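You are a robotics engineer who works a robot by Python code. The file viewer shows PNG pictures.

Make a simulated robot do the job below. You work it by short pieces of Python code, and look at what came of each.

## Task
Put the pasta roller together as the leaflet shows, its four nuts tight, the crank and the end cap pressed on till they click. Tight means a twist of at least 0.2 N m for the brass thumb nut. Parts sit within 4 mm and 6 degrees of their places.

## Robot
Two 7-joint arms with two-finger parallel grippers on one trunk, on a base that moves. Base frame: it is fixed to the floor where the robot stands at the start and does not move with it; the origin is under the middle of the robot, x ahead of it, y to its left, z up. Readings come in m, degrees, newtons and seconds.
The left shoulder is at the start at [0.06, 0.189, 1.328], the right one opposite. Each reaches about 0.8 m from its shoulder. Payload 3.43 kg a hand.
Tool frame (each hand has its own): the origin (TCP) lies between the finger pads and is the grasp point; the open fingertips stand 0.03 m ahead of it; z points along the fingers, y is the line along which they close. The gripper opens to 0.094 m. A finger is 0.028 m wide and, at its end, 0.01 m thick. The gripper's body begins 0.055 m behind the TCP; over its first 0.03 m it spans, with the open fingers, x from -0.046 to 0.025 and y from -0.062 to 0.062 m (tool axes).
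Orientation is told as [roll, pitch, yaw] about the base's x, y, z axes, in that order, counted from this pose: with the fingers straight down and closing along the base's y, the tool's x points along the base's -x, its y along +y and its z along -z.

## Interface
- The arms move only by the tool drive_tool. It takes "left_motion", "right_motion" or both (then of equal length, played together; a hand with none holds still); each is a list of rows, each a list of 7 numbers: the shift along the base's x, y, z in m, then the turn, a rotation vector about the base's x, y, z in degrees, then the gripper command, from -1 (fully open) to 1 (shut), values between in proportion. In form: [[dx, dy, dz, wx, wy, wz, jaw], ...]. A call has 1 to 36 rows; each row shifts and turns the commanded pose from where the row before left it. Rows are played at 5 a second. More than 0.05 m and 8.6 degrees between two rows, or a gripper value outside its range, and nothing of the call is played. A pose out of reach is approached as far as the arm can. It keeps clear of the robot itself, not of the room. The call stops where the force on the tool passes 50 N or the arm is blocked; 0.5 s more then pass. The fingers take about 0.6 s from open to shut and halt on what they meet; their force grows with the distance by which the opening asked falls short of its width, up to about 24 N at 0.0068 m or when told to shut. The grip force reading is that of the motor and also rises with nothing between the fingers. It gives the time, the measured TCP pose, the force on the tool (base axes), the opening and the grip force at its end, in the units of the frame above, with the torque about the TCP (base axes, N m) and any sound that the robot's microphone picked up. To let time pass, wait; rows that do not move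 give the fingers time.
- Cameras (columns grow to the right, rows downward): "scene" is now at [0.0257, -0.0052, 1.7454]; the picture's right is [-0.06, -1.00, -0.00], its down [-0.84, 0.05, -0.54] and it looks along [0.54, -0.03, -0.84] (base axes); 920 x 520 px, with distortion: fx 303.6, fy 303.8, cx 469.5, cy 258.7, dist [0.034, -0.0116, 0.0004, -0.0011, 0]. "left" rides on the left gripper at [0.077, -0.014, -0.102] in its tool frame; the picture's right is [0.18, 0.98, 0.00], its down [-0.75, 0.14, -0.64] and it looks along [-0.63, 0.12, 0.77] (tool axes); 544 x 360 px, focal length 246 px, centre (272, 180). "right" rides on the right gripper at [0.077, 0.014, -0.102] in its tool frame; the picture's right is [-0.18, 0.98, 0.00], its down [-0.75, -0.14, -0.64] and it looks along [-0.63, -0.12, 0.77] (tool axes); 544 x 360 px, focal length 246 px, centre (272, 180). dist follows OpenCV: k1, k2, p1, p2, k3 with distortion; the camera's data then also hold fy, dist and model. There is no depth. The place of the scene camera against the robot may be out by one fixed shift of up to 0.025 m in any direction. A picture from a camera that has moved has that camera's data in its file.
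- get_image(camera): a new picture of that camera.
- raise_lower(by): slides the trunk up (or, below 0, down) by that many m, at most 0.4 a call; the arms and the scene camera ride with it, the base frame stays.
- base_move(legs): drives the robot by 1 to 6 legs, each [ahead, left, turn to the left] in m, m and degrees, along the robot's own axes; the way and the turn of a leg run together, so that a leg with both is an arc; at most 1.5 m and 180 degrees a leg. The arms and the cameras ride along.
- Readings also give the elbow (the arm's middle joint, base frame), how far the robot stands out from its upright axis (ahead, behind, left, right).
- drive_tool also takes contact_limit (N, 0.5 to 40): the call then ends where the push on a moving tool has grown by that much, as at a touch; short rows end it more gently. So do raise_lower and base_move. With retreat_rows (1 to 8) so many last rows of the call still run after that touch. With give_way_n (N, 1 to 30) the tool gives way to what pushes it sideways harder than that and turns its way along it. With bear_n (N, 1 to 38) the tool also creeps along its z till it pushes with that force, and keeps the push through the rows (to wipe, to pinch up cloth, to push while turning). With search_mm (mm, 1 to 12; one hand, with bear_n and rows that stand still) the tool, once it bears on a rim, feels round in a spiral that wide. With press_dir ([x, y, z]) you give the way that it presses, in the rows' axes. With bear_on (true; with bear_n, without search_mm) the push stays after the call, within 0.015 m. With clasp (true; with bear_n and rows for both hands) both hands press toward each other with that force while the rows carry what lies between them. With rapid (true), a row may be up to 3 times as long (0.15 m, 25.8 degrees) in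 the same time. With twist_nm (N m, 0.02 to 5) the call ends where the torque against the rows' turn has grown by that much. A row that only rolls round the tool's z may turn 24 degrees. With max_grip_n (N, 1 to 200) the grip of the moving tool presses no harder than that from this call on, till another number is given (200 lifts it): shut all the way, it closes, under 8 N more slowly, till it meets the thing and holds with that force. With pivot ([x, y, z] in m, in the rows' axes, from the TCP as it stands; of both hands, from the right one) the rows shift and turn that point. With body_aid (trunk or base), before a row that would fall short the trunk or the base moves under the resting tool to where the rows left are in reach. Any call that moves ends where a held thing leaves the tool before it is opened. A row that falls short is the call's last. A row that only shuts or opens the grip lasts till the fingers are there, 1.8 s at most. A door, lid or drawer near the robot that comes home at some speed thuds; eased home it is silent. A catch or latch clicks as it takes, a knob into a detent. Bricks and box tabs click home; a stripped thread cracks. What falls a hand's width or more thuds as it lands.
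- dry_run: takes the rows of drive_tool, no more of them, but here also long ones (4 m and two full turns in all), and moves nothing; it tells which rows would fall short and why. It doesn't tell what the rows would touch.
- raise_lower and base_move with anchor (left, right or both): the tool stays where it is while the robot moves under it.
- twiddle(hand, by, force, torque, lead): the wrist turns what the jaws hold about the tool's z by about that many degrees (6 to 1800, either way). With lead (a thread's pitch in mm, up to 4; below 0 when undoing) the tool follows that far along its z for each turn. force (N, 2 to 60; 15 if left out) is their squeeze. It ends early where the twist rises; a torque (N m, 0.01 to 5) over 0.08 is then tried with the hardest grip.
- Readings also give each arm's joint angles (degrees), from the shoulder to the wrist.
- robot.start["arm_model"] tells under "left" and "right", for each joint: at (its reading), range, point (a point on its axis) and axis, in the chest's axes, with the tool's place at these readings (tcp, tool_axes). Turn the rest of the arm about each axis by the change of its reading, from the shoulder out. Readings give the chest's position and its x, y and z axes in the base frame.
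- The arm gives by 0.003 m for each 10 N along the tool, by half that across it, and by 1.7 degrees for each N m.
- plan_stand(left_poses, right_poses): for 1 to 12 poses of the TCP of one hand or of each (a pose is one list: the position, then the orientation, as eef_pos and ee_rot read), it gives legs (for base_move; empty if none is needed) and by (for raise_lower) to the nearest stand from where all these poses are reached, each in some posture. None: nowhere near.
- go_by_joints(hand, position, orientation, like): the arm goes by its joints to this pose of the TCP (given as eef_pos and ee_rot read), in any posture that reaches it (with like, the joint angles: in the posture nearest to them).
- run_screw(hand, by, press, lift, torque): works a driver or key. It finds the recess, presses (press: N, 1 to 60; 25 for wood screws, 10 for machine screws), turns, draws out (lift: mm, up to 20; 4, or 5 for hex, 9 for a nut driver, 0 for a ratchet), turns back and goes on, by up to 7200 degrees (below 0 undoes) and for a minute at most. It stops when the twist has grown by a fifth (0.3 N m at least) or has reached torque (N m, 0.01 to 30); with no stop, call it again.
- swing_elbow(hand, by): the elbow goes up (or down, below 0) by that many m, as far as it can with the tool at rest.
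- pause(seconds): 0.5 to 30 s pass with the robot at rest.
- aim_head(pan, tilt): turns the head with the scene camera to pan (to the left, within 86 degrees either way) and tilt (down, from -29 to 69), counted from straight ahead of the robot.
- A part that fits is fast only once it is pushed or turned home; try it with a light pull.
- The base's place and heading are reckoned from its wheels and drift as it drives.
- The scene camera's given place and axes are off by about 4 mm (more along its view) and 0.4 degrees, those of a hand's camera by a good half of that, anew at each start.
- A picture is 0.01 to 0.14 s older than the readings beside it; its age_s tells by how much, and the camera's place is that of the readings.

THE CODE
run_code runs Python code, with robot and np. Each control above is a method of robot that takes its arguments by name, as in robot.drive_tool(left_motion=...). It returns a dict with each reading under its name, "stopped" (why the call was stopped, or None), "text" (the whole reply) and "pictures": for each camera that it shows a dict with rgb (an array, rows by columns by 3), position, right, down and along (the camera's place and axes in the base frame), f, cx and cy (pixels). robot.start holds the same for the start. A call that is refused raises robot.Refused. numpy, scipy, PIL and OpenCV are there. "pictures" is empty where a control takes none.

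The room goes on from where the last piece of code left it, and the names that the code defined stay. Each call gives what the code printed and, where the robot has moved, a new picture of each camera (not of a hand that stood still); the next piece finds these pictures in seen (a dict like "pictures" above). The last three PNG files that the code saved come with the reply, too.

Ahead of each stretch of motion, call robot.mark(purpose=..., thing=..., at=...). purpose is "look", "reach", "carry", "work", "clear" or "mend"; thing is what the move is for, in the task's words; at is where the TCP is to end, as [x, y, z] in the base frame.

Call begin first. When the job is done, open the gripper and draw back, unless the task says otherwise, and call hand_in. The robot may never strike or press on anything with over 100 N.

Request:
begin()

```text
The code runs in /workdir/runs/start0.
time_s: 0.0
left_eef_pos: [0.3536, 0.3928, 1.1718]
left_ee_rot: [0.0, 0.0, 0.0]
left_contact_force: [-0.2, 0.0, -0.6]
left_wrist_torque: [0.0, 0.0, 0.02]
left_finger_gap: 0.0939
left_gripper_force: 0.1
left_joint angles: [35.0, 16.6, 23.6, 105.0, 0.0, 34.9, -35.0]
left_elbow: [0.2042, 0.2865, 1.5802]
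right_eef_pos: [0.2864, -0.4668, 1.1345]
right_ee_rot: [0.0, 0.1, 0.0]
right_contact_force: [0.3, -0.7, 0.1]
right_wrist_torque: [0.0, -0.01, 0.0]
right_finger_gap: 0.0942
right_gripper_force: 0.1
right_joint angles: [51.0, 22.4, 23.0, 106.2, 0.0, 28.5, -51.0]
right_elbow: [0.1841, -0.3426, 1.565]
trunk travel left (down, up): [-0.9, 0.09]
robot x, y, heading: [0.0041, -0.0019, 0.1]
stands out: [0.409, 0.23, 0.455, 0.529]
chest position: [0.0011, 0.0002, 1.3279]
chest axes: [[1.0, 0.0, -0.001], [0.0, 1.0, 0.0003], [0.001, -0.0003, 1.0]]
head pan, tilt: [-3.2, 57.2]
at 0 s; pictures: scene, right, left
```

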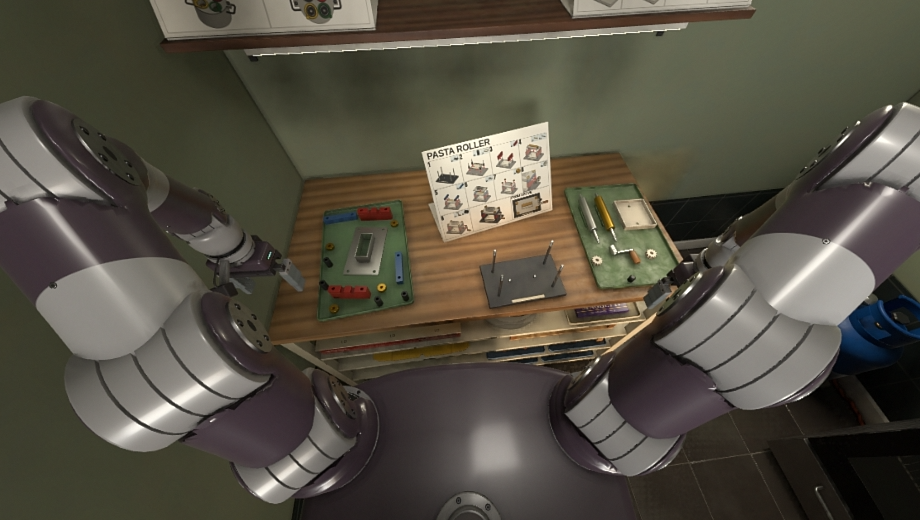

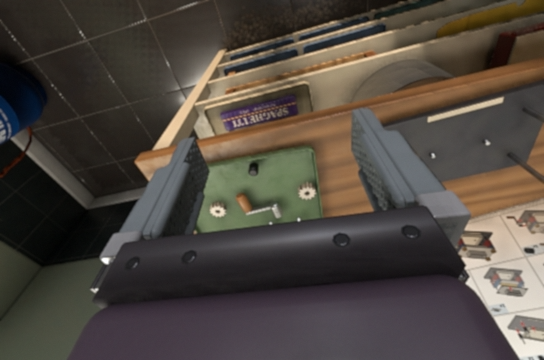

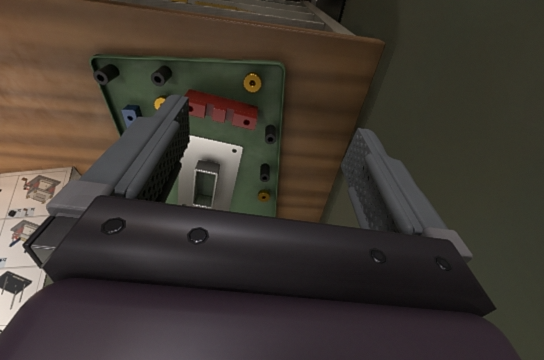

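```python
import cv2, os
from PIL import Image
print(robot.start.keys())
print(robot.start['arm_model'])
p=robot.start['pictures']
for k,v in p.items():
    print(k,{a:(b if a!='rgb' else b.shape) for a,b in v.items()})
def crop(img,x0,y0,x1,y1,s,name):
    c=img[y0:y1,x0:x1]
    c=cv2.resize(c,None,fx=s,fy=s,interpolation=cv2.INTER_CUBIC)
    Image.fromarray(c).save(name)
im=p['scene']['rgb']
crop(im,410,110,570,250,7,'leaf.png')
crop(im,300,185,430,330,7,'ltray.png')
crop(im,470,175,690,320,5,'rtray.png')
```

```text
dict_keys(['stopped', 'text', 'time_s', 'left_eef_pos', 'left_ee_rot', 'left_contact_force', 'left_wrist_torque', 'left_finger_gap', 'left_gripper_force', 'left_joint angles', 'left_elbow', 'right_eef_pos', 'right_ee_rot', 'right_contact_force', 'right_wrist_torque', 'right_finger_gap', 'right_gripper_force', 'right_joint angles', 'right_elbow', 'trunk travel left (down, up)', 'robot x, y, heading', 'stands out', 'chest position', 'chest axes', 'head pan, tilt', 'pictures', 'arm_model'])
{'left': {'at': [34.96, 16.58, 23.61, 104.95, 0.01, 34.86, -34.97], 'range': [[-129.0, 129.0], [-18.0, 155.0], [-26.0, 95.0], [2.0, 147.0], [-164.0, 164.0], [-115.0, 55.0], [-172.0, 172.0]], 'point': [[0.0587, 0.1891, -0.0996], [0.0586, 0.1892, 0.0004], [0.0956, 0.2152, 0.1526], [0.2012, 0.2891, 0.2516], [0.2651, 0.3337, 0.2005], [0.3514, 0.3939, 0.0496], [0.3515, 0.3939, -0.0204]], 'axis': [[-0.001, 0.0003, 1.0], [-0.573, 0.8196, -0.0008], [-0.573, 0.8196, -0.0008], [-0.573, 0.8196, -0.0008], [-0.4693, -0.3273, 0.8201], [-0.5731, 0.8195, -0.0009], [-0.0011, 0.0003, 1.0]], 'slides': [False, False, False, False, False, False, False], 'tcp': [0.3516, 0.3938, -0.1554], 'tool_axes': [[-1.0, 0.0001, -0.0011], [0.0001, 1.0, -0.0003], [0.0011, -0.0003, -1.0]]}, 'right': {'at': [50.99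, 22.41, 22.97, 106.16, -0.01, 28.46, -50.99], 'range': [[-129.0, 129.0], [-18.0, 155.0], [-26.0, 95.0], [2.0, 147.0], [-164.0, 164.0], [-115.0, 55.0], [-172.0, 172.0]], 'point': [[0.0587, -0.1885, -0.0995], [0.0586, -0.1885, 0.0005], [0.0966, -0.2355, 0.1473], [0.1829, -0.3422, 0.2343], [0.2282, -0.3979, 0.1748], [0.2835, -0.4661, 0.0132], [0.2836, -0.4661, -0.0568]], 'axis': [[0.001, -0.0003, -1.0], [0.777, 0.6295, 0.0006], [0.777, 0.6295, 0.0006], [0.777, 0.6295, 0.0006], [0.301, -0.3706, -0.8787], [0.7769, 0.6296, 0.0006], [0.001, -0.0004, -1.0]], 'slides': [False, False, False, False, False, False, False], 'tcp': [0.2837, -0.4662, -0.1918], 'tool_axes': [[-1.0, -0.0002, -0.001], [-0.0002, 1.0, -0.0004], [0.001, -0.0004, -1.0]]}}
scene {'position': array([ 0.0257, -0.0052,  1.7454]), 'right': array([-5.650e-02, -9.984e-01, -2.000e-04]), 'down': array([-0.8396,  0.0476, -0.5411]), 'along': array([ 0.5402, -0.0304, -0.841 ]), 'f': 303.6, 'cx': 469.5, 'cy': 258.7, 'fy': 303.8, 'dist': array([ 0.034 , -0.0116,  0.0004, -0.0011,  0.    ]), 'model': 'radial', 'age_s': 0.053, 'rgb': (520, 920, 3)}
right {'position': array([ 0.209 , -0.4526,  1.2361]), 'right': array([ 0.1832,  0.983 , -0.0015]), 'down': array([ 0.7549, -0.1397,  0.6408]), 'along': array([ 0.6298, -0.1185, -0.7677]), 'f': 245.6, 'cx': 272.0, 'cy': 180.0, 'age_s': 0.026, 'rgb': (360, 544, 3)}
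left {'position': array([0.277 , 0.379 , 1.2737]), 'right': array([-1.831e-01,  9.831e-01, -1.000e-04]), 'down': array([0.755 , 0.1407, 0.6405]), 'along': array([ 0.6297,  0.1172, -0.768 ]), 'f': 245.6, 'cx': 272.0, 'cy': 180.0, 'age_s': 0.048, 'rgb': (360, 544, 3)}
at 0 s; pictures: leaf.png, ltray.png, rtray.png
```

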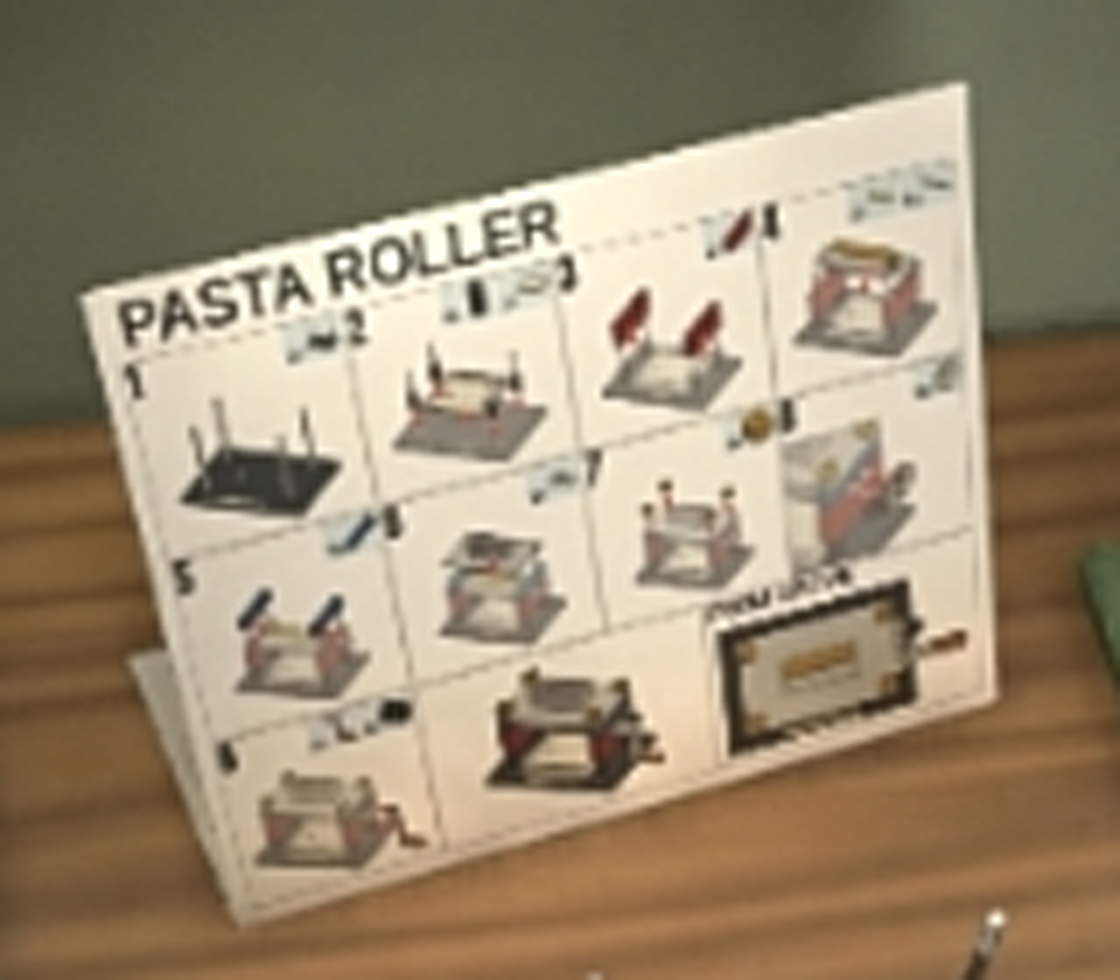

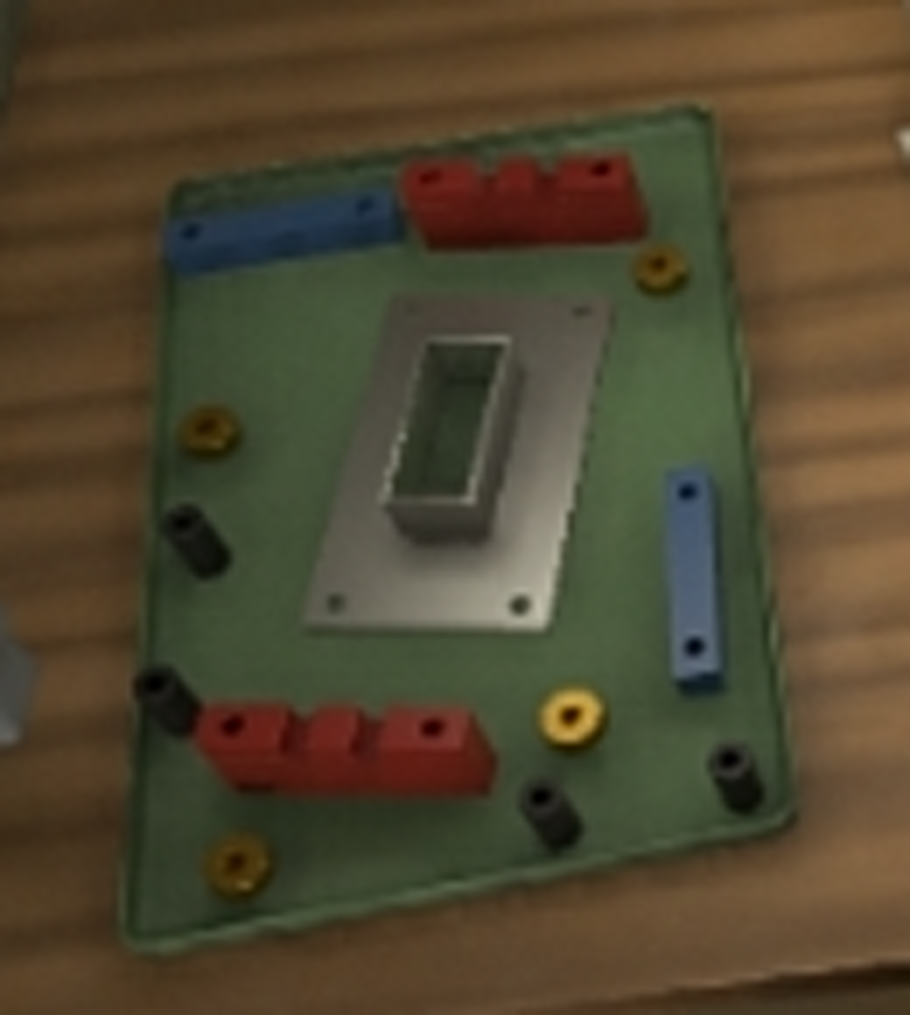

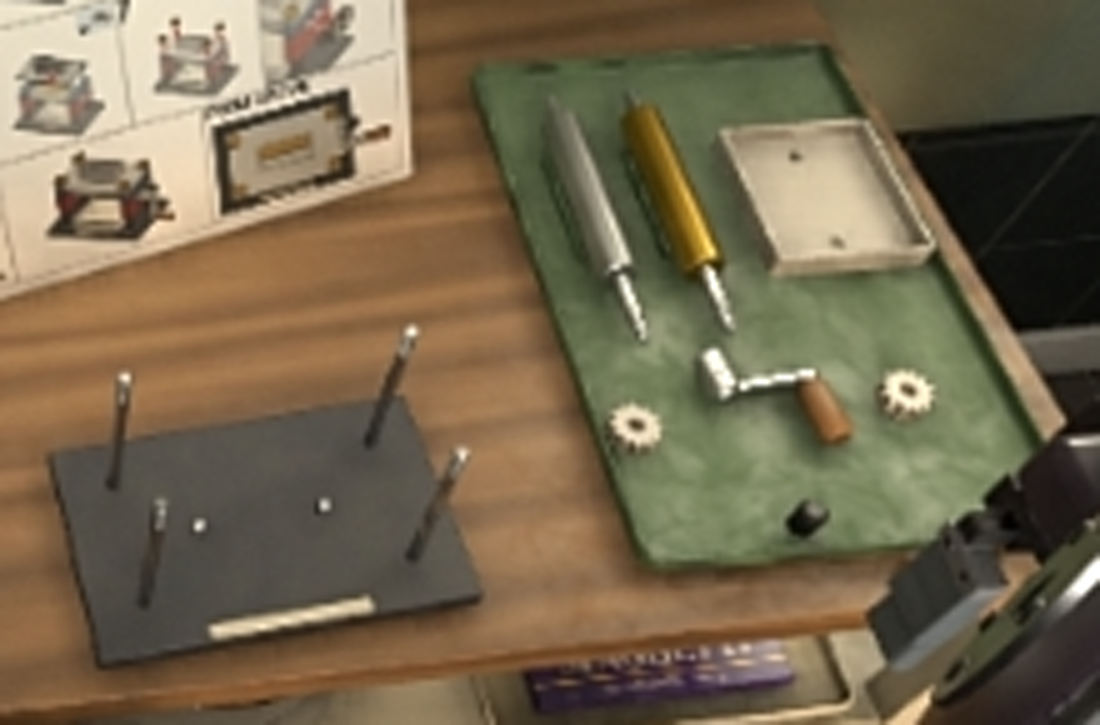

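```python
from scipy.spatial.transform import Rotation as Rot
from scipy.optimize import least_squares
np.set_printoptions(precision=4,suppress=True,linewidth=160)
def ray(c,u,v):
    if 'dist' in c and c['dist'] is not None:
        K=np.array([[c['f'],0,c['cx']],[0,c.get('fy',c['f']),c['cy']],[0,0,1]])
        q=cv2.undistortPoints(np.array([[[u,v]]],float),K,np.array(c['dist'],float))[0,0]
    else:
        q=[(u-c['cx'])/c['f'],(v-c['cy'])/c['f']]
    d=q[0]*np.array(c['right'])+q[1]*np.array(c['down'])+np.array(c['along'])
    return np.array(c['position'],float),d/np.linalg.norm(d)
def onz(c,u,v,z):
    o,d=ray(c,u,v); return o+d*(z-o[2])/d[2]
def proj(c,P):
    P=np.atleast_2d(np.array(P,float))-np.array(c['position'])
    X=P@np.array(c['right']);Y=P@np.array(c['down']);Z=P@np.array(c['along'])
    x=X/Z;y=Y/Z
    if 'dist' in c and c['dist'] is not None:
        k1,k2,p1,p2,k3=c['dist'];r2=x*x+y*y;g=1+k1*r2+k2*r2**2+k3*r2**3
        x,y=x*g+2*p1*x*y+p2*(r2+2*x*x),y*g+p1*(r2+2*y*y)+2*p2*x*y
    return np.stack([c['cx']+c['f']*x,c['cy']+c.get('fy',c['f'])*y],1).squeeze()
def tri(obs):
    A=np.zeros((3,3));b=np.zeros(3)
    for c,u,v in obs:
        o,d=ray(c,u,v);M=np.eye(3)-np.outer(d,d);A+=M;b+=M@o
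    P=np.linalg.solve(A,b)
    return P,[np.round(proj(c,P)-[u,v],1).tolist() for c,u,v in obs]
def avgimg(cam,n=6):
    ps=[robot.get_image(camera=cam)['pictures'][cam] for i in range(n)]
    c=dict(ps[-1]); c['rgb']=np.mean([q['rgb'].astype(float) for q in ps],0).round().astype(np.uint8); return c
def view(c,x0,y0,x1,y1,s,name,pts=None,gamma=1.0,grid=10):
    img=c['rgb'] if isinstance(c,dict) else c
    x0=max(0,int(x0));y0=max(0,int(y0));x1=min(img.shape[1],int(x1));y1=min(img.shape[0],int(y1))
    a=img[y0:y1,x0:x1]
    if gamma!=1: a=(255*(a/255.)**gamma).astype(np.uint8)
    a=cv2.resize(a,None,fx=s,fy=s,interpolation=cv2.INTER_CUBIC).copy()
    if grid:
        for x in range((x0//grid+1)*grid,x1,grid):
            X=int((x-x0+.5)*s); cv2.line(a,(X,0),(X,8),(255,255,0),1)
            if (x//grid)%2==0: cv2.putText(a,str(x),(X-12,20),0,0.4,(255,255,0),1)
        for y in range((y0//grid+1)*grid,y1,grid):
            Y=int((y-y0+.5)*s); cv2.line(a,(0,Y),(8,Y),(255,255,0),1)
            if (y//grid)%2==0: cv2.putText(a,str(y),(10,Y+4),0,0.4,(255,255,0),1)
    if pts is not None:
        for q in np.atleast_2d(pts):
            X=int(round((q[0]-x0+.5)*s));Y=int(round((q[1]-y0+.5)*s))
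            cv2.drawMarker(a,(X,Y),(255,0,255),cv2.MARKER_CROSS,9,1)
    Image.fromarray(a).save(name)
S0=avgimg('scene');L0=avgimg('left');R0=avgimg('right')
view(L0,80,40,300,220,5,'a.png',gamma=.7)
view(R0,170,70,544,240,4,'b.png',gamma=.7)
view(S0,410,110,570,250,7,'c.png')
```

```text
at 0 s; pictures: a.png, b.png, c.png
```

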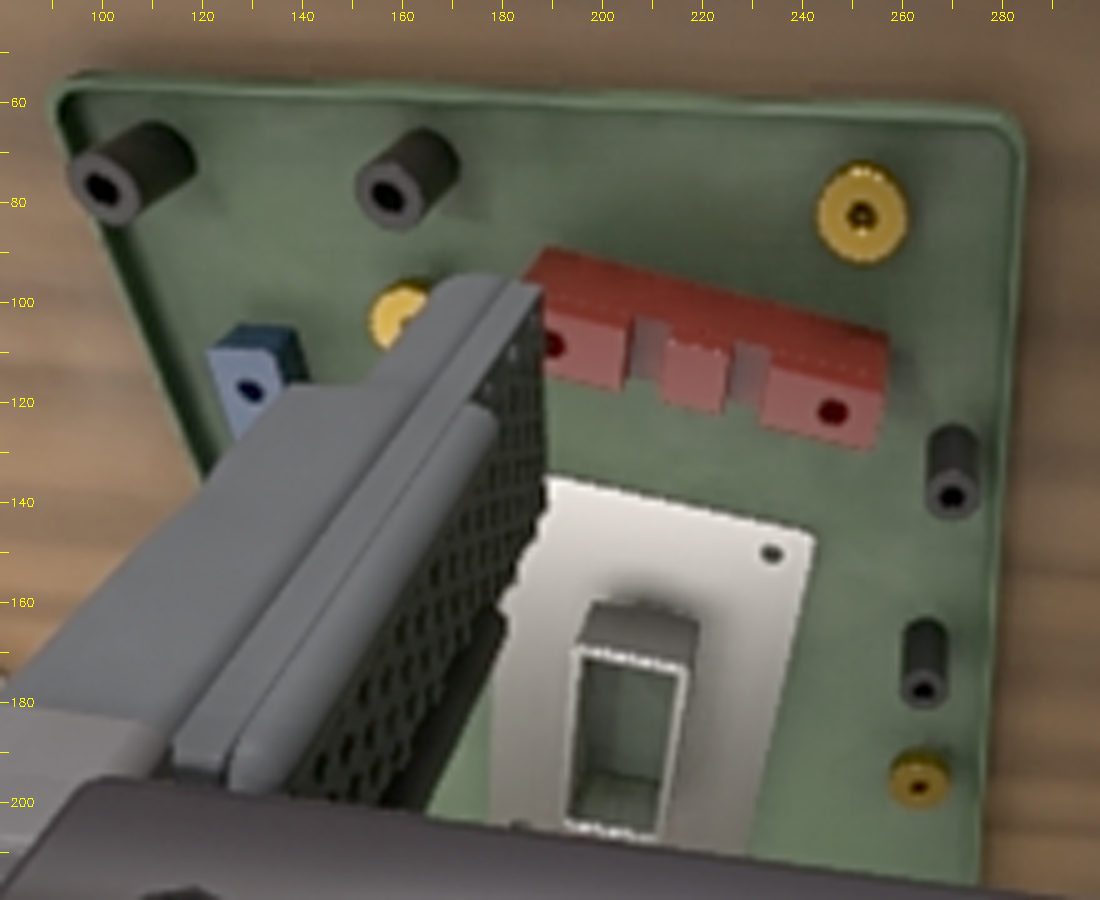

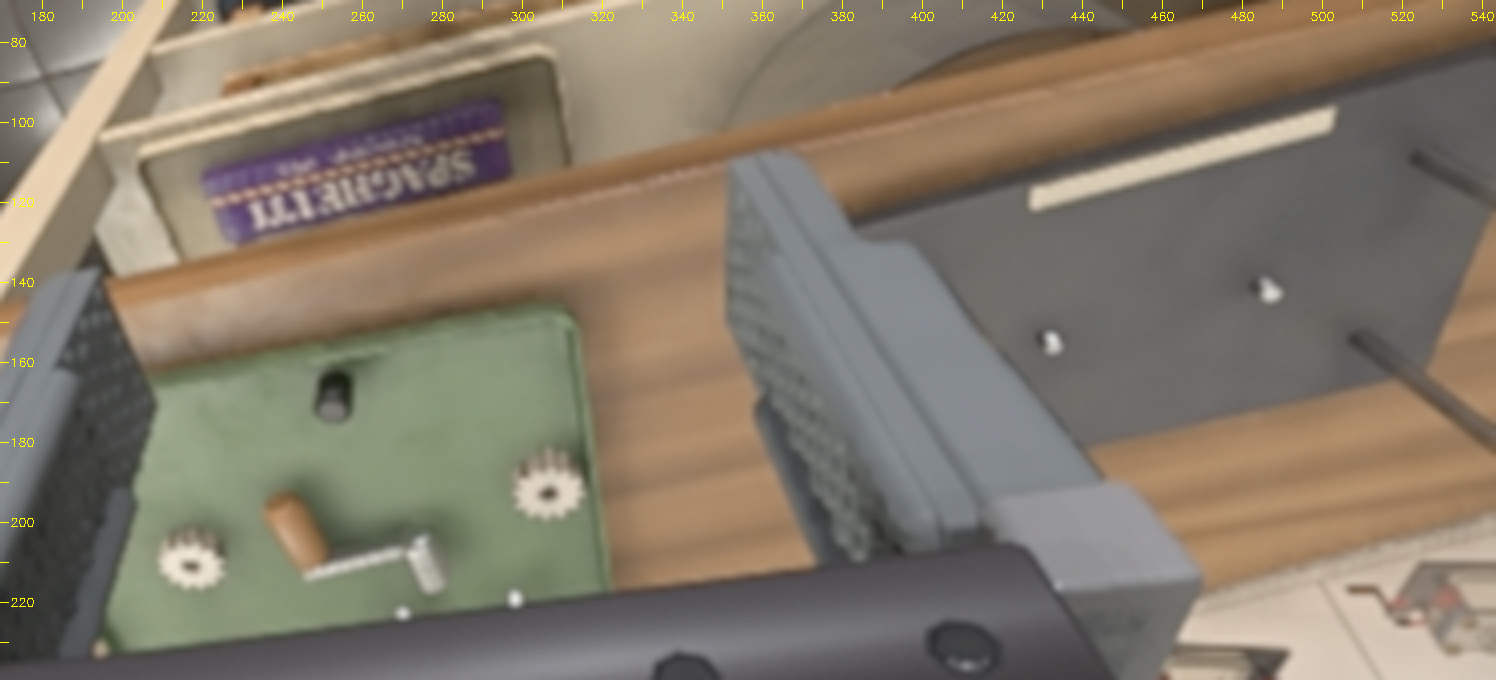

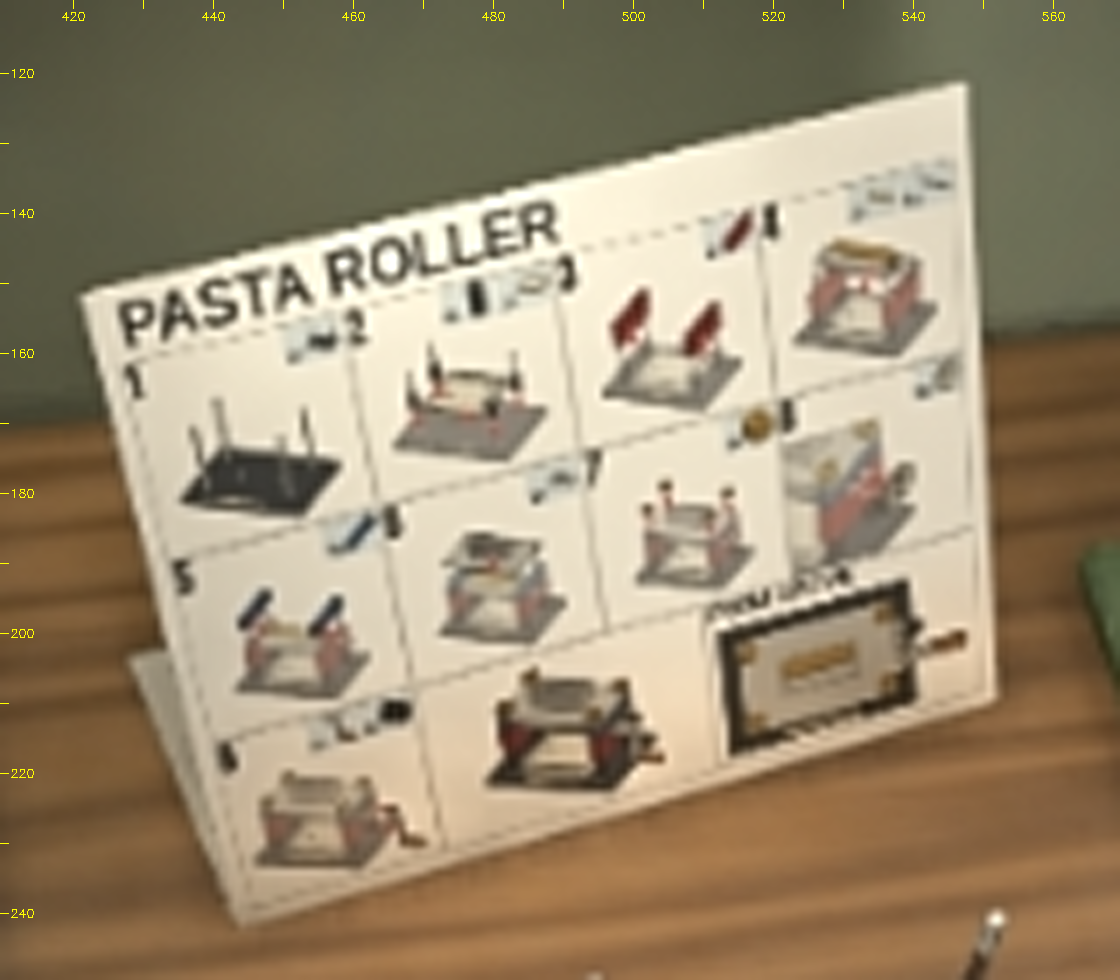

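```python
for n,o in dict(nutFL=[(S0,333.5,307.6),(L0,252,82.5)],redhole=[(S0,332.6,288.1),(L0,246,122)],sp1=[(S0,403.9,293.1),(L0,100,77)],sp2=[(S0,376.8,298.4),(L0,157.3,78.7)],sp3=[(S0,321.8,282.1),(L0,270,138.7)],sp4=[(S0,325.6,259.1),(L0,264.3,177.3)],cover=[(S0,347.5,270.6),(L0,233.8,150.3)],
  g1=[(S0,596.9,259.5),(R0,306.5,192.7)],g2=[(S0,650.9,252.5),(R0,217,211)],pinL=[(S0,509.3,279.3),(R0,487,142.5)],pinR=[(S0,534.3,275.5),(R0,432.5,155)],
  rodFL=[(S0,498.5,295.3),(R0,523,109)],rodBL=[(S0,492.1,272),(R0,508,154)]).items():
    print(n,*tri(o))
view(S0,470,225,580,320,10,'a.png',gamma=.8)
view(S0,560,175,690,300,8,'b.png',gamma=.8)
```

```text
nutFL [0.4037 0.3708 0.9179] [[-0.7, 2.2], [-1.8, 4.5]]
redhole [0.4533 0.3714 0.944 ] [[-0.1, 2.3], [-0.9, 4.5]]
sp1 [0.4316 0.1668 0.929 ] [[-0.2, 2.5], [-0.5, 5.5]]
sp2 [0.4184 0.2443 0.9312] [[-0.3, 2.4], [-0.9, 5.2]]
sp3 [0.4828 0.413  0.9302] [[0.1, 2.3], [-0.6, 4.3]]
sp4 [0.5704 0.4198 0.9225] [[0.8, 2.2], [0.4, 3.9]]
cover [0.5379 0.356  0.8982] [[0.4, 2.4], [-0.2, 4.2]]
g1 [ 0.5352 -0.4495  0.8997] [[-0.9, 1.9], [-1.0, 3.4]]
g2 [ 0.5579 -0.6371  0.8932] [[-1.6, 1.5], [-1.9, 2.8]]
pinL [ 0.4774 -0.1557  0.9006] [[-0.2, 1.8], [-0.7, 3.7]]
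pinR [ 0.486  -0.2362  0.9017] [[-0.3, 1.8], [-0.6, 3.5]]
rodFL [ 0.4296 -0.1175  0.8921] [[-0.1, 1.4], [-0.6, 2.9]]
rodBL [ 0.5135 -0.1053  0.8917] [[-0.2, 1.4], [-0.6, 2.7]]
at 0 s; pictures: a.png, b.png
```

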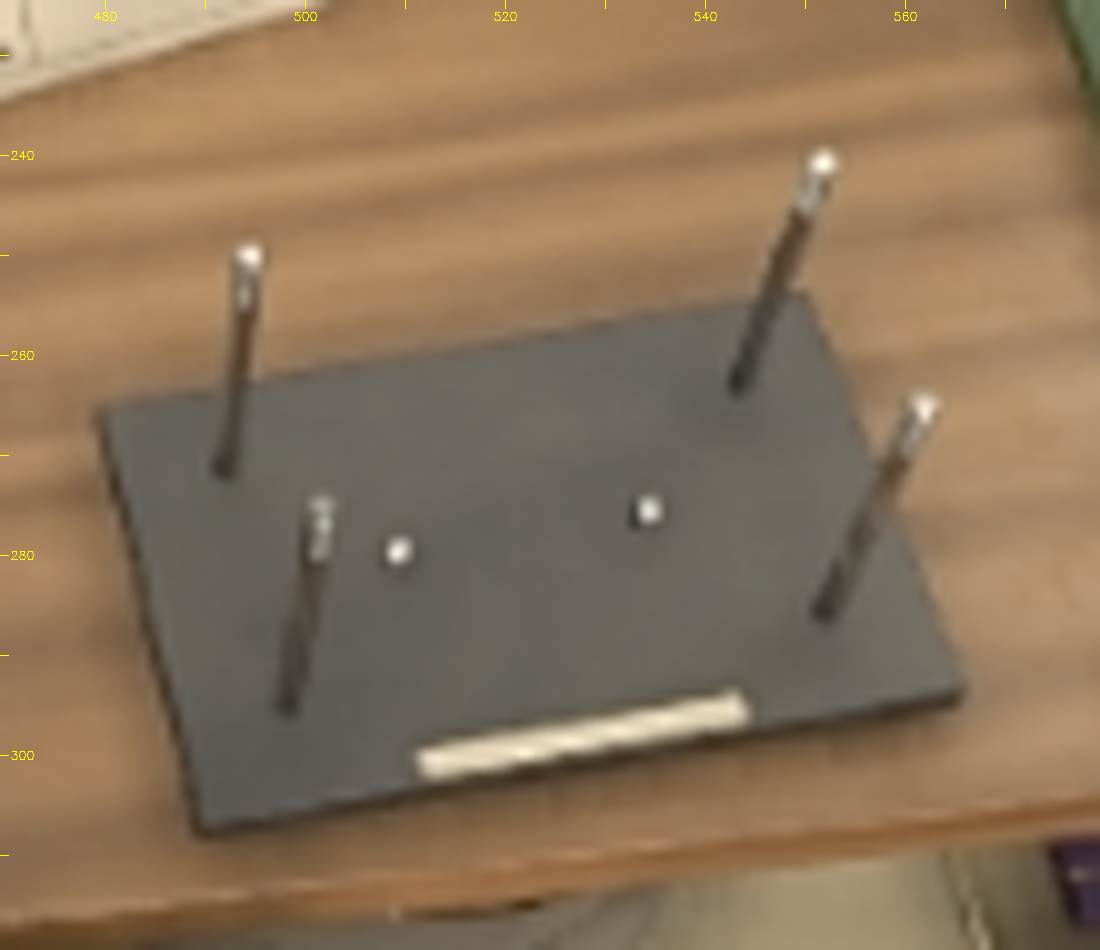

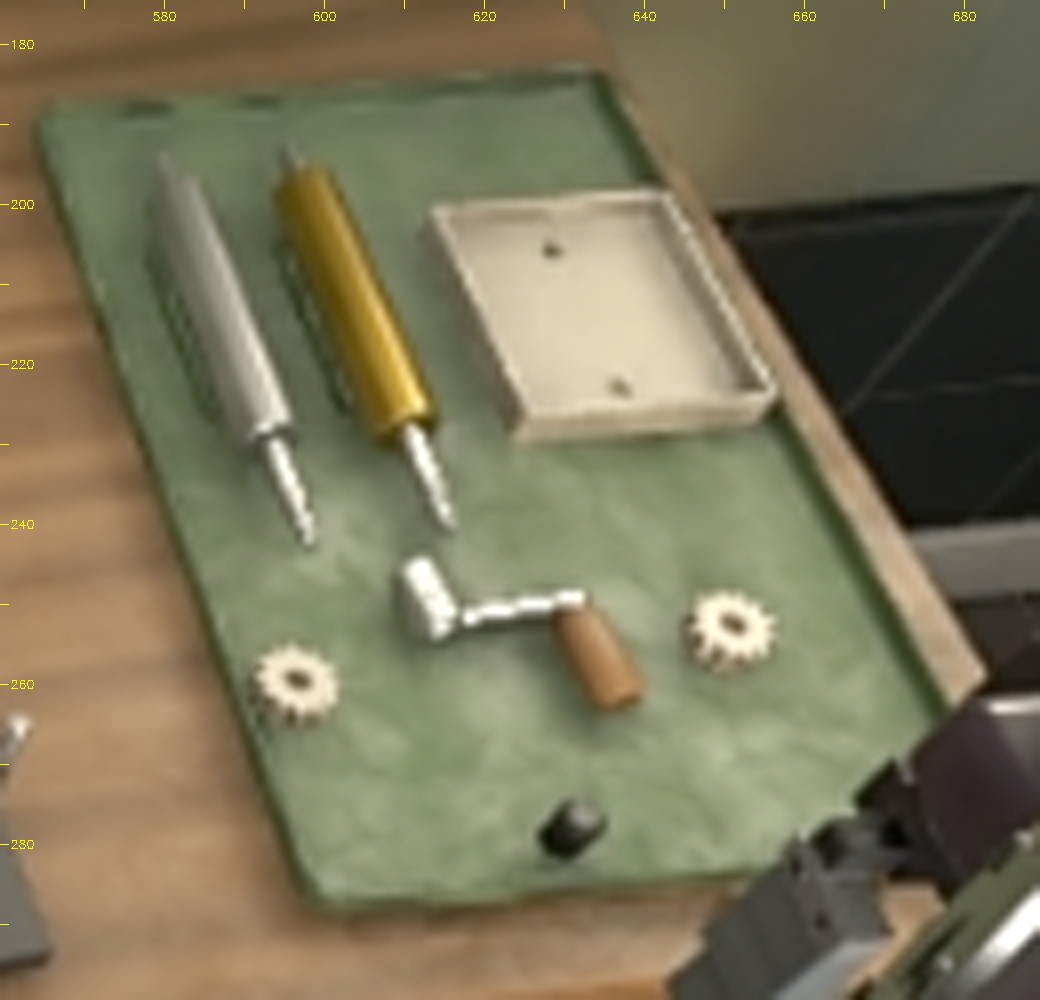

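```python
OBS=dict(nutFL=[(333.5,307.6),(L0,252,82.5)],redhole=[(332.6,288.1),(L0,246,122)],sp1=[(403.9,293.1),(L0,100,77)],sp2=[(376.8,298.4),(L0,157.3,78.7)],sp3=[(321.8,282.1),(L0,270,138.7)],sp4=[(325.6,259.1),(L0,264.3,177.3)],cover=[(347.5,270.6),(L0,233.8,150.3)],
  g1=[(596.5,259.5),(R0,306.5,192.7)],g2=[(650.9,252.5),(R0,217,211)],pinL=[(509.3,279.5),(R0,487,142.5)],pinR=[(534.3,275.5),(R0,432.5,155)],
  rodFL=[(498.3,295.0),(R0,523,109)],rodBL=[(492.0,271.3),(R0,508,154)])
def shifted(c,s,r=(0,0,0)):
    c=dict(c);c['position']=np.array(c['position'])+s
    M=Rot.from_rotvec(r,degrees=True)
    for k in('right','down','along'): c[k]=M.apply(c[k])
    return c
def res(x):
    S=shifted(S0,x[:3],x[3:6]);r=[];Z={}
    for n,o in OBS.items():
        P,e=tri([(S,*o[0]),o[1]]);Z[n]=P
        r+=list((proj(S,P)-o[0])/.4)+list((proj(o[1][0],P)-o[1][1:])/.8)
    zs=[Z[k][2] for k in('sp1','sp2','sp3','sp4')]
    r+=list((np.array(zs)-np.mean(zs))/.002)+[(Z['g1'][2]-Z['g2'][2])/.002]
    return np.r_[r,x[:3]/.015,x[3:6]/.3]
s=least_squares(res,np.zeros(6),diff_step=None,x_scale=[.01]*3+[.3]*3);print(s.x,s.cost)
SS=s.x
S=shifted(S0,SS[:3],SS[3:])
for n,o in OBS.items(): print(n,*tri([(S,*o[0]),o[1]]))
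print(robot.plan_stand(left_poses=[[0.535,-0.28,1.02,0,0,0],[0.43,-0.117,1.02,0,0,0],[0.42,0.42,0.93,0,0,0]]))
```

```text
[-0.0048  0.0029 -0.014  -0.1127  0.0632  0.2911] 4.169252314187673
nutFL [0.4015 0.3722 0.9054] [[-0.0, 0.1], [-0.1, 0.1]]
redhole [0.4486 0.3717 0.938 ] [[0.0, -0.1], [0.0, -0.2]]
sp1 [0.4258 0.1676 0.9267] [[-0.0, 0.4], [-0.1, 0.7]]
sp2 [0.4133 0.2444 0.9268] [[-0.0, 0.2], [-0.1, 0.4]]
sp3 [0.4771 0.413  0.9258] [[0.0, -0.1], [0.0, -0.1]]
sp4 [0.5565 0.4168 0.9285] [[0.0, 0.1], [0.0, 0.1]]
cover [0.5291 0.3556 0.8984] [[0.0, 0.2], [-0.0, 0.2]]
g1 [ 0.5359 -0.4468  0.8904] [[-0.0, 0.0], [-0.0, 0.1]]
g2 [ 0.5541 -0.6325  0.8902] [[-0.1, 0.1], [-0.1, 0.2]]
pinL [ 0.474  -0.1522  0.8948] [[0.0, -0.1], [0.0, -0.3]]
pinR [ 0.4838 -0.2326  0.8952] [[0.0, -0.0], [-0.0, -0.1]]
rodFL [ 0.4271 -0.1134  0.8863] [[0.0, -0.3], [0.1, -0.8]]
rodBL [ 0.5113 -0.1017  0.8867] [[0.0, -0.2], [0.0, -0.4]]
{'stopped': None, 'text': 'legs: [[0.075, -0.15, 0.0], [0.0, 0.0, -15.0]]\nby: -0.1', 'legs': [[0.075, -0.15, 0.0], [0.0, 0.0, -15.0]], 'by': -0.1, 'pictures': {}}
at 0 s; pictures: scene
```

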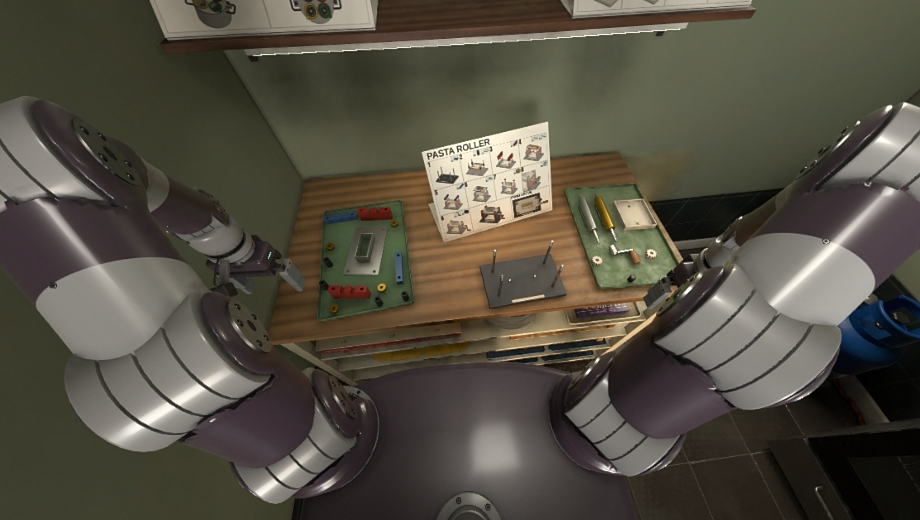

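```python
def lt(X,Y): return (300+X/7-.5,185+Y/7-.5)
for n,(uv,z) in dict(blueFarL=(lt(190,232),.905),blueFarR=(lt(367,205),.905),redFarL=(lt(430,178),.93),redFarR=(lt(600,168),.93),nutFar=(lt(658,264),.895),nutL=(lt(208,427),.895),nutMid=(lt(571,715),.895),
   blueN1=(lt(687,491),.905),blueN2=(lt(694,646),.905),redN1=(lt(232,725),.93),redN2=(lt(433,727),.93),cov1=(lt(336,603),.89),cov2=(lt(519,605),.89),cov3=(lt(582,311),.89),cov4=(lt(412,310),.89),
   rodFR=((552,285.5),.887),rodBR=((543.3,263),.887),steel0=((579.5,194),.895),steel1=((598.5,242.5),.895),brass0=((595.5,193),.895),brass1=((616,240),.895),trayh1=((628.3,205.6),.883),trayh2=((637,222.7),.883),cap=((632,277),.9),
   leafBL=((444,241.5),.878),leafBR=((552,209),.878),tabFL=((272,345),.878),tabF2=((470,317),.878),tabF3=((640,299),.878),tabBL=((305,180),.878),tabBR=((620,152),.878),
   bFL=((489.5,307.3),.887),bFR=((565.8,293.5),.887),bBR=((550,253.5),.887),bBL=((479.3,265.3),.887)).items():
    print(n,onz(S,*uv,z))
# rod tops
for n,uv,b in [('FL',(501.7,275.3),(498.3,295)),('BL',(494.4,250),(492,271.3)),('FR',(562,265.2),(552,285.5)),('BR',(551.8,240.6),(543.3,263))]:
    B=onz(S,*b,.887)
    zs=np.arange(.9,1.1,.001);e=[np.linalg.norm(onz(S,*uv,z)[:2]-B[:2]) for z in zs];print(n,B,zs[np.argmin(e)],min(e))
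AM=robot.start['arm_model']
def fk(hand,q):
    m=AM[hand];R=np.eye(3);t=np.zeros(3);pts=[]
    for i in range(7):
        a=np.array(m['axis'][i]);a/=np.linalg.norm(a);p=np.array(m['point'][i])
        pts.append(R@p+t)
        Ri=Rot.from_rotvec(a*np.radians(q[i]-m['at'][i])).as_matrix()
        t=t+R@(p-Ri@p);R=R@Ri
    return R@np.array(m['tcp'])+t,R@np.array(m['tool_axes']).T,np.array(pts)
for h,P in [('left',[0.535,-0.28,1.02]),('left',[0.43,-0.117,1.02]),('left',[0.70,0.42,0.93]),('left',[0.42,0.42,0.93])]:
    d=np.array(P)-robot.start['left_eef_pos']
    print(P,robot.dry_run(left_motion=[[*d,0,0,0,0]])['text'])
```

```text
blueFarL [0.7466 0.4602 0.905 ]
blueFarR [0.7605 0.3755 0.905 ]
redFarL [0.7544 0.3359 0.93  ]
redFarR [0.7572 0.2529 0.93  ]
nutFar [0.7234 0.2289 0.895 ]
nutL [0.6329 0.4334 0.895 ]
nutMid [0.4687 0.2456 0.895 ]
blueN1 [0.578  0.2016 0.905 ]
blueN2 [0.495  0.1922 0.905 ]
redN1 [0.4527 0.3753 0.93  ]
redN2 [0.4473 0.292  0.93  ]
cov1 [0.5346 0.3594 0.89  ]
cov2 [0.5293 0.2767 0.89  ]
cov3 [0.699  0.2655 0.89  ]
cov4 [0.7037 0.3496 0.89  ]
rodFR [ 0.4499 -0.284   0.887 ]
rodBR [ 0.5333 -0.2721  0.887 ]
steel0 [ 0.8259 -0.4613  0.895 ]
steel1 [ 0.6    -0.4699  0.895 ]
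brass0 [ 0.8277 -0.5226  0.895 ]
brass1 [ 0.6073 -0.5316  0.895 ]
trayh1 [ 0.769 -0.633  0.883]
trayh2 [ 0.6871 -0.6368  0.883 ]
cap [ 0.4609 -0.5334  0.9   ]
leafBL [0.643  0.0526 0.878 ]
leafBR [ 0.772  -0.3502  0.878 ]
tabFL [0.3106 0.5317 0.878 ]
tabF2 [ 0.3625 -0.0229  0.878 ]
tabF3 [ 0.3957 -0.5454  0.878 ]
tabBL [0.9691 0.597  0.878 ]
tabBR [ 1.0757 -0.7017  0.878 ]
bFL [ 0.3865 -0.0826  0.887 ]
bFR [ 0.4205 -0.3207  0.887 ]
bBR [ 0.5692 -0.3012  0.887 ]
bBL [ 0.535  -0.0623  0.887 ]
FL [ 0.4256 -0.1131  0.887 ] 1.0090000000000001 0.0006519288982929463
BL [ 0.5104 -0.1015  0.887 ] 1.008 0.000880476094918612
FR [ 0.4499 -0.284   0.887 ] 1.008 0.00020435827780060926
BR [ 0.5333 -0.2721  0.887 ] 1.0110000000000001 0.0007513883403042633
[0.535, -0.28, 1.02] left hand would fall short: row 1 (row 1: joint 6 at its end (1 is at the shoulder); short by 0.131 m and 0.0 degrees; no clear posture reaches the last pose from here; it does with the base 0.2 m ahead and 0.0 to the left; with body_aid the robot looks for a place from which the rows are in reach)
[0.43, -0.117, 1.02] every row is in reach
[0.7, 0.42, 0.93] left hand would fall short: row 1 (row 1: joint 6 at its end (1 is at the shoulder); short by 0.152 m and 0.0 degrees; no clear posture reaches the last pose from here; it does with the base 0.2 m ahead and 0.0 to the left; with body_aid the robot looks for a place from which the rows are in reach)
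[0.42, 0.42, 0.93] every row is in reach
at 0 s; pictures: scene
```

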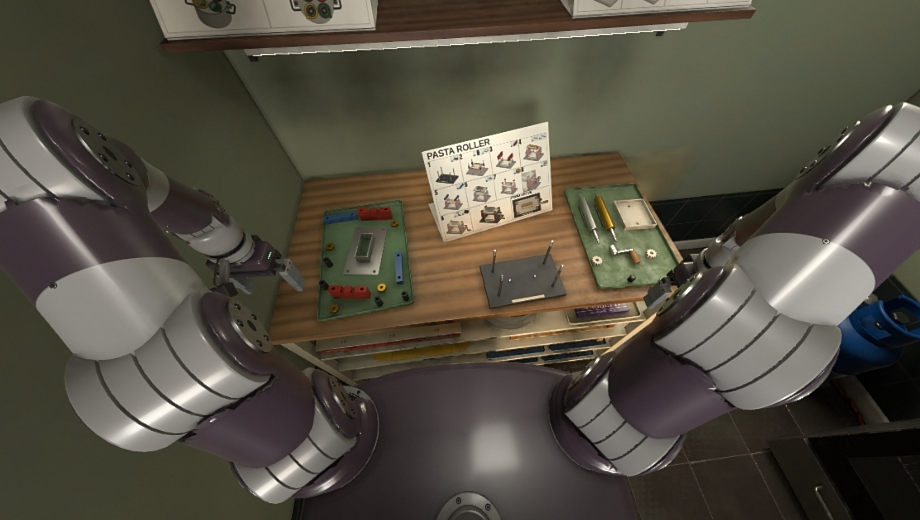

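```python
for P in [[0.75,0.42,0.93],[0.85,0.2,0.93],[0.95,0.2,0.93],[1.2,0.2,0.93]]:
    print(P,robot.plan_stand(left_poses=[P+[0,0,0]])['text'].replace('\n',' '))
print(robot.plan_stand(left_poses=[[0.753,0.418,0.93,0,0,-90],[0.533,-0.272,1.05,0,0,0],[0.45,-0.284,1.05,0,0,0],[0.42,0.42,0.93,0,0,0]])['text'])
print(robot.plan_stand(right_poses=[[0.728,-0.635,0.92,0,0,0],[0.73,-0.465,0.92,0,0,0],[0.48,-0.19,1.05,0,0,90],[0.48,-0.19,.92,0,0,90]])['text'])
print([onz(S,*uv,.897) for uv in[(613.5,200.5),(642.5,198.5),(656.5,223),(624,226)]])
BL=onz(S,444,241.5,.88);BR=onz(S,552,209,.88);e=(BR-BL)/np.linalg.norm(BR-BL)
for B,uv in[(BL,(421.5,152)),(BR,(547.5,121.3))]:
    o,d=ray(S,*uv);t=((B-o)@e)/(d@e);print(o+t*d)
o,d=ray(S,421.5,152)
for t in np.arange(.8,1.1,.03): print(round(t,2),o+t*d,np.linalg.norm(o+t*d-BL),(o+t*d-BL)@e)
```

```text
[0.75, 0.42, 0.93] legs: None by: None
[0.85, 0.2, 0.93] legs: None by: None
[0.95, 0.2, 0.93] legs: None by: None
[1.2, 0.2, 0.93] legs: None by: None
legs: None
by: None
legs: [[0.075, -0.45, 0.0], [0.0, 0.0, 60.0]]
by: -0.2
[array([ 0.7844, -0.5769,  0.897 ]), array([ 0.7884, -0.6861,  0.897 ]), array([ 0.6712, -0.6931,  0.897 ]), array([ 0.6639, -0.5765,  0.897 ])]
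[0.795  0.1016 1.1305]
[ 0.9161 -0.3027  1.1385]
0.8 [0.6493 0.0821 1.2436] 0.36491292303604406 -0.025822395779797887
0.83 [0.6729 0.0852 1.2253] 0.3483026838582218 -0.02164597908249377
0.86 [0.6965 0.0884 1.207 ] 0.33356870022076557 -0.017469562385189655
0.89 [0.72   0.0916 1.1888] 0.3209694626457501 -0.013293145687885507
0.92 [0.7436 0.0947 1.1705] 0.3107647247279397 -0.00911672899058139
0.95 [0.7672 0.0979 1.1522] 0.3031963593438463 -0.004940312293277255
0.98 [0.7907 0.1011 1.1339] 0.29846499041511276 -0.0007638955959731378
1.01 [0.8143 0.1042 1.1156] 0.2967063677908246 0.003412521101331007
1.04 [0.8379 0.1074 1.0973] 0.297973131123856 0.007588937798635124
1.07 [0.8614 0.1105 1.079 ] 0.3022272407574892 0.01176535449593927
1.1 [0.885  0.1137 1.0607] 0.3093454755447636 0.015941771193243387
at 0 s; pictures: scene
```

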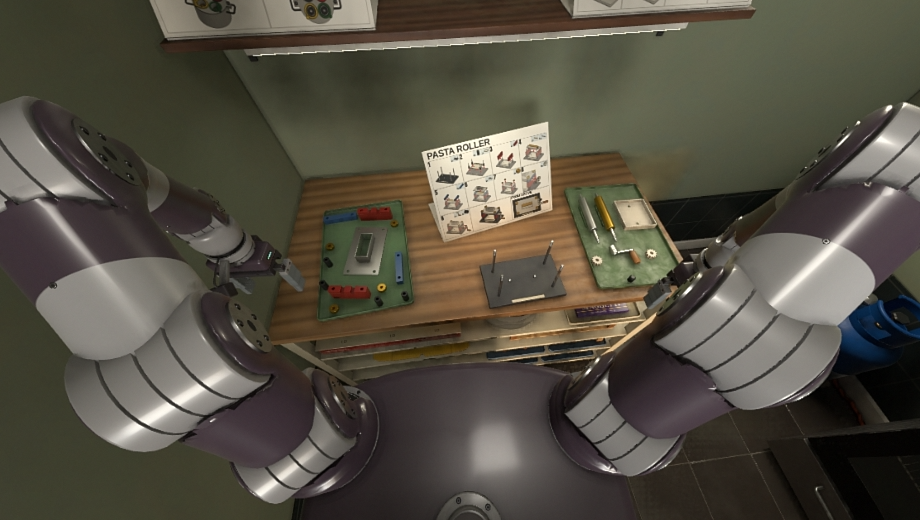

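```python
import time
t=time.time()
for y in(0.42,0.29,0.0):
  for x in(0.66,0.69,0.72,0.75,0.78):
    print(x,y,robot.plan_stand(left_poses=[[x,y,0.93,0,0,0]])['text'].replace('\n',' '))
for y in(0.42,0.29):
    print('R',y,robot.plan_stand(right_poses=[[.755,y,0.93,0,0,0]])['text'].replace('\n',' '))
for pt in(-10,-20,-30):
    print(pt,robot.plan_stand(left_poses=[[0.753,0.418,0.93,0,pt,0]])['text'].replace('\n',' '))
print(time.time()-t)
```

```text
0.66 0.42 legs: [[0.075, 0.15, 0.0]] by: -0.2
0.69 0.42 legs: [[0.075, 0.225, 0.0]] by: -0.1
0.72 0.42 legs: [[0.075, 0.225, 0.0], [0.0, 0.0, -90.0]] by: -0.2
0.75 0.42 legs: None by: None
0.78 0.42 legs: None by: None
0.66 0.29 legs: [[0.075, 0.0, 0.0], [0.0, 0.0, -15.0]] by: -0.2
0.69 0.29 legs: [[0.075, 0.0, 0.0], [0.0, 0.0, -15.0]] by: -0.2
0.72 0.29 legs: [[0.075, 0.225, 0.0], [0.0, 0.0, -90.0]] by: -0.2
0.75 0.29 legs: [[0.075, 0.225, 0.0], [0.0, 0.0, -90.0]] by: -0.2
0.78 0.29 legs: [[0.075, 0.225, 0.0], [0.0, 0.0, -90.0]] by: -0.2
0.66 0.0 legs: [[0.075, -0.15, 0.0], [0.0, 0.0, -15.0]] by: -0.2
0.69 0.0 legs: [[0.075, -0.075, 0.0], [0.0, 0.0, -60.0]] by: 0.0
0.72 0.0 legs: [[0.075, -0.075, 0.0], [0.0, 0.0, -60.0]] by: -0.1
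0.75 0.0 legs: [[0.075, -0.075, 0.0], [0.0, 0.0, -60.0]] by: -0.2
0.78 0.0 legs: [[0.075, -0.075, 0.0], [0.0, 0.0, -60.0]] by: -0.2
R 0.42 legs: [[0.075, 0.225, 0.0], [0.0, 0.0, 90.0]] by: -0.2
R 0.29 legs: [[0.075, 0.15, 0.0], [0.0, 0.0, 90.0]] by: -0.2
-10 legs: [[0.075, 0.225, 0.0], [0.0, 0.0, -90.0]] by: -0.2
-20 legs: [[0.075, 0.15, 0.0]] by: -0.2
-30 legs: [[0.075, 0.15, 0.0]] by: -0.2
4.29182505607605
at 0 s; pictures: scene
```

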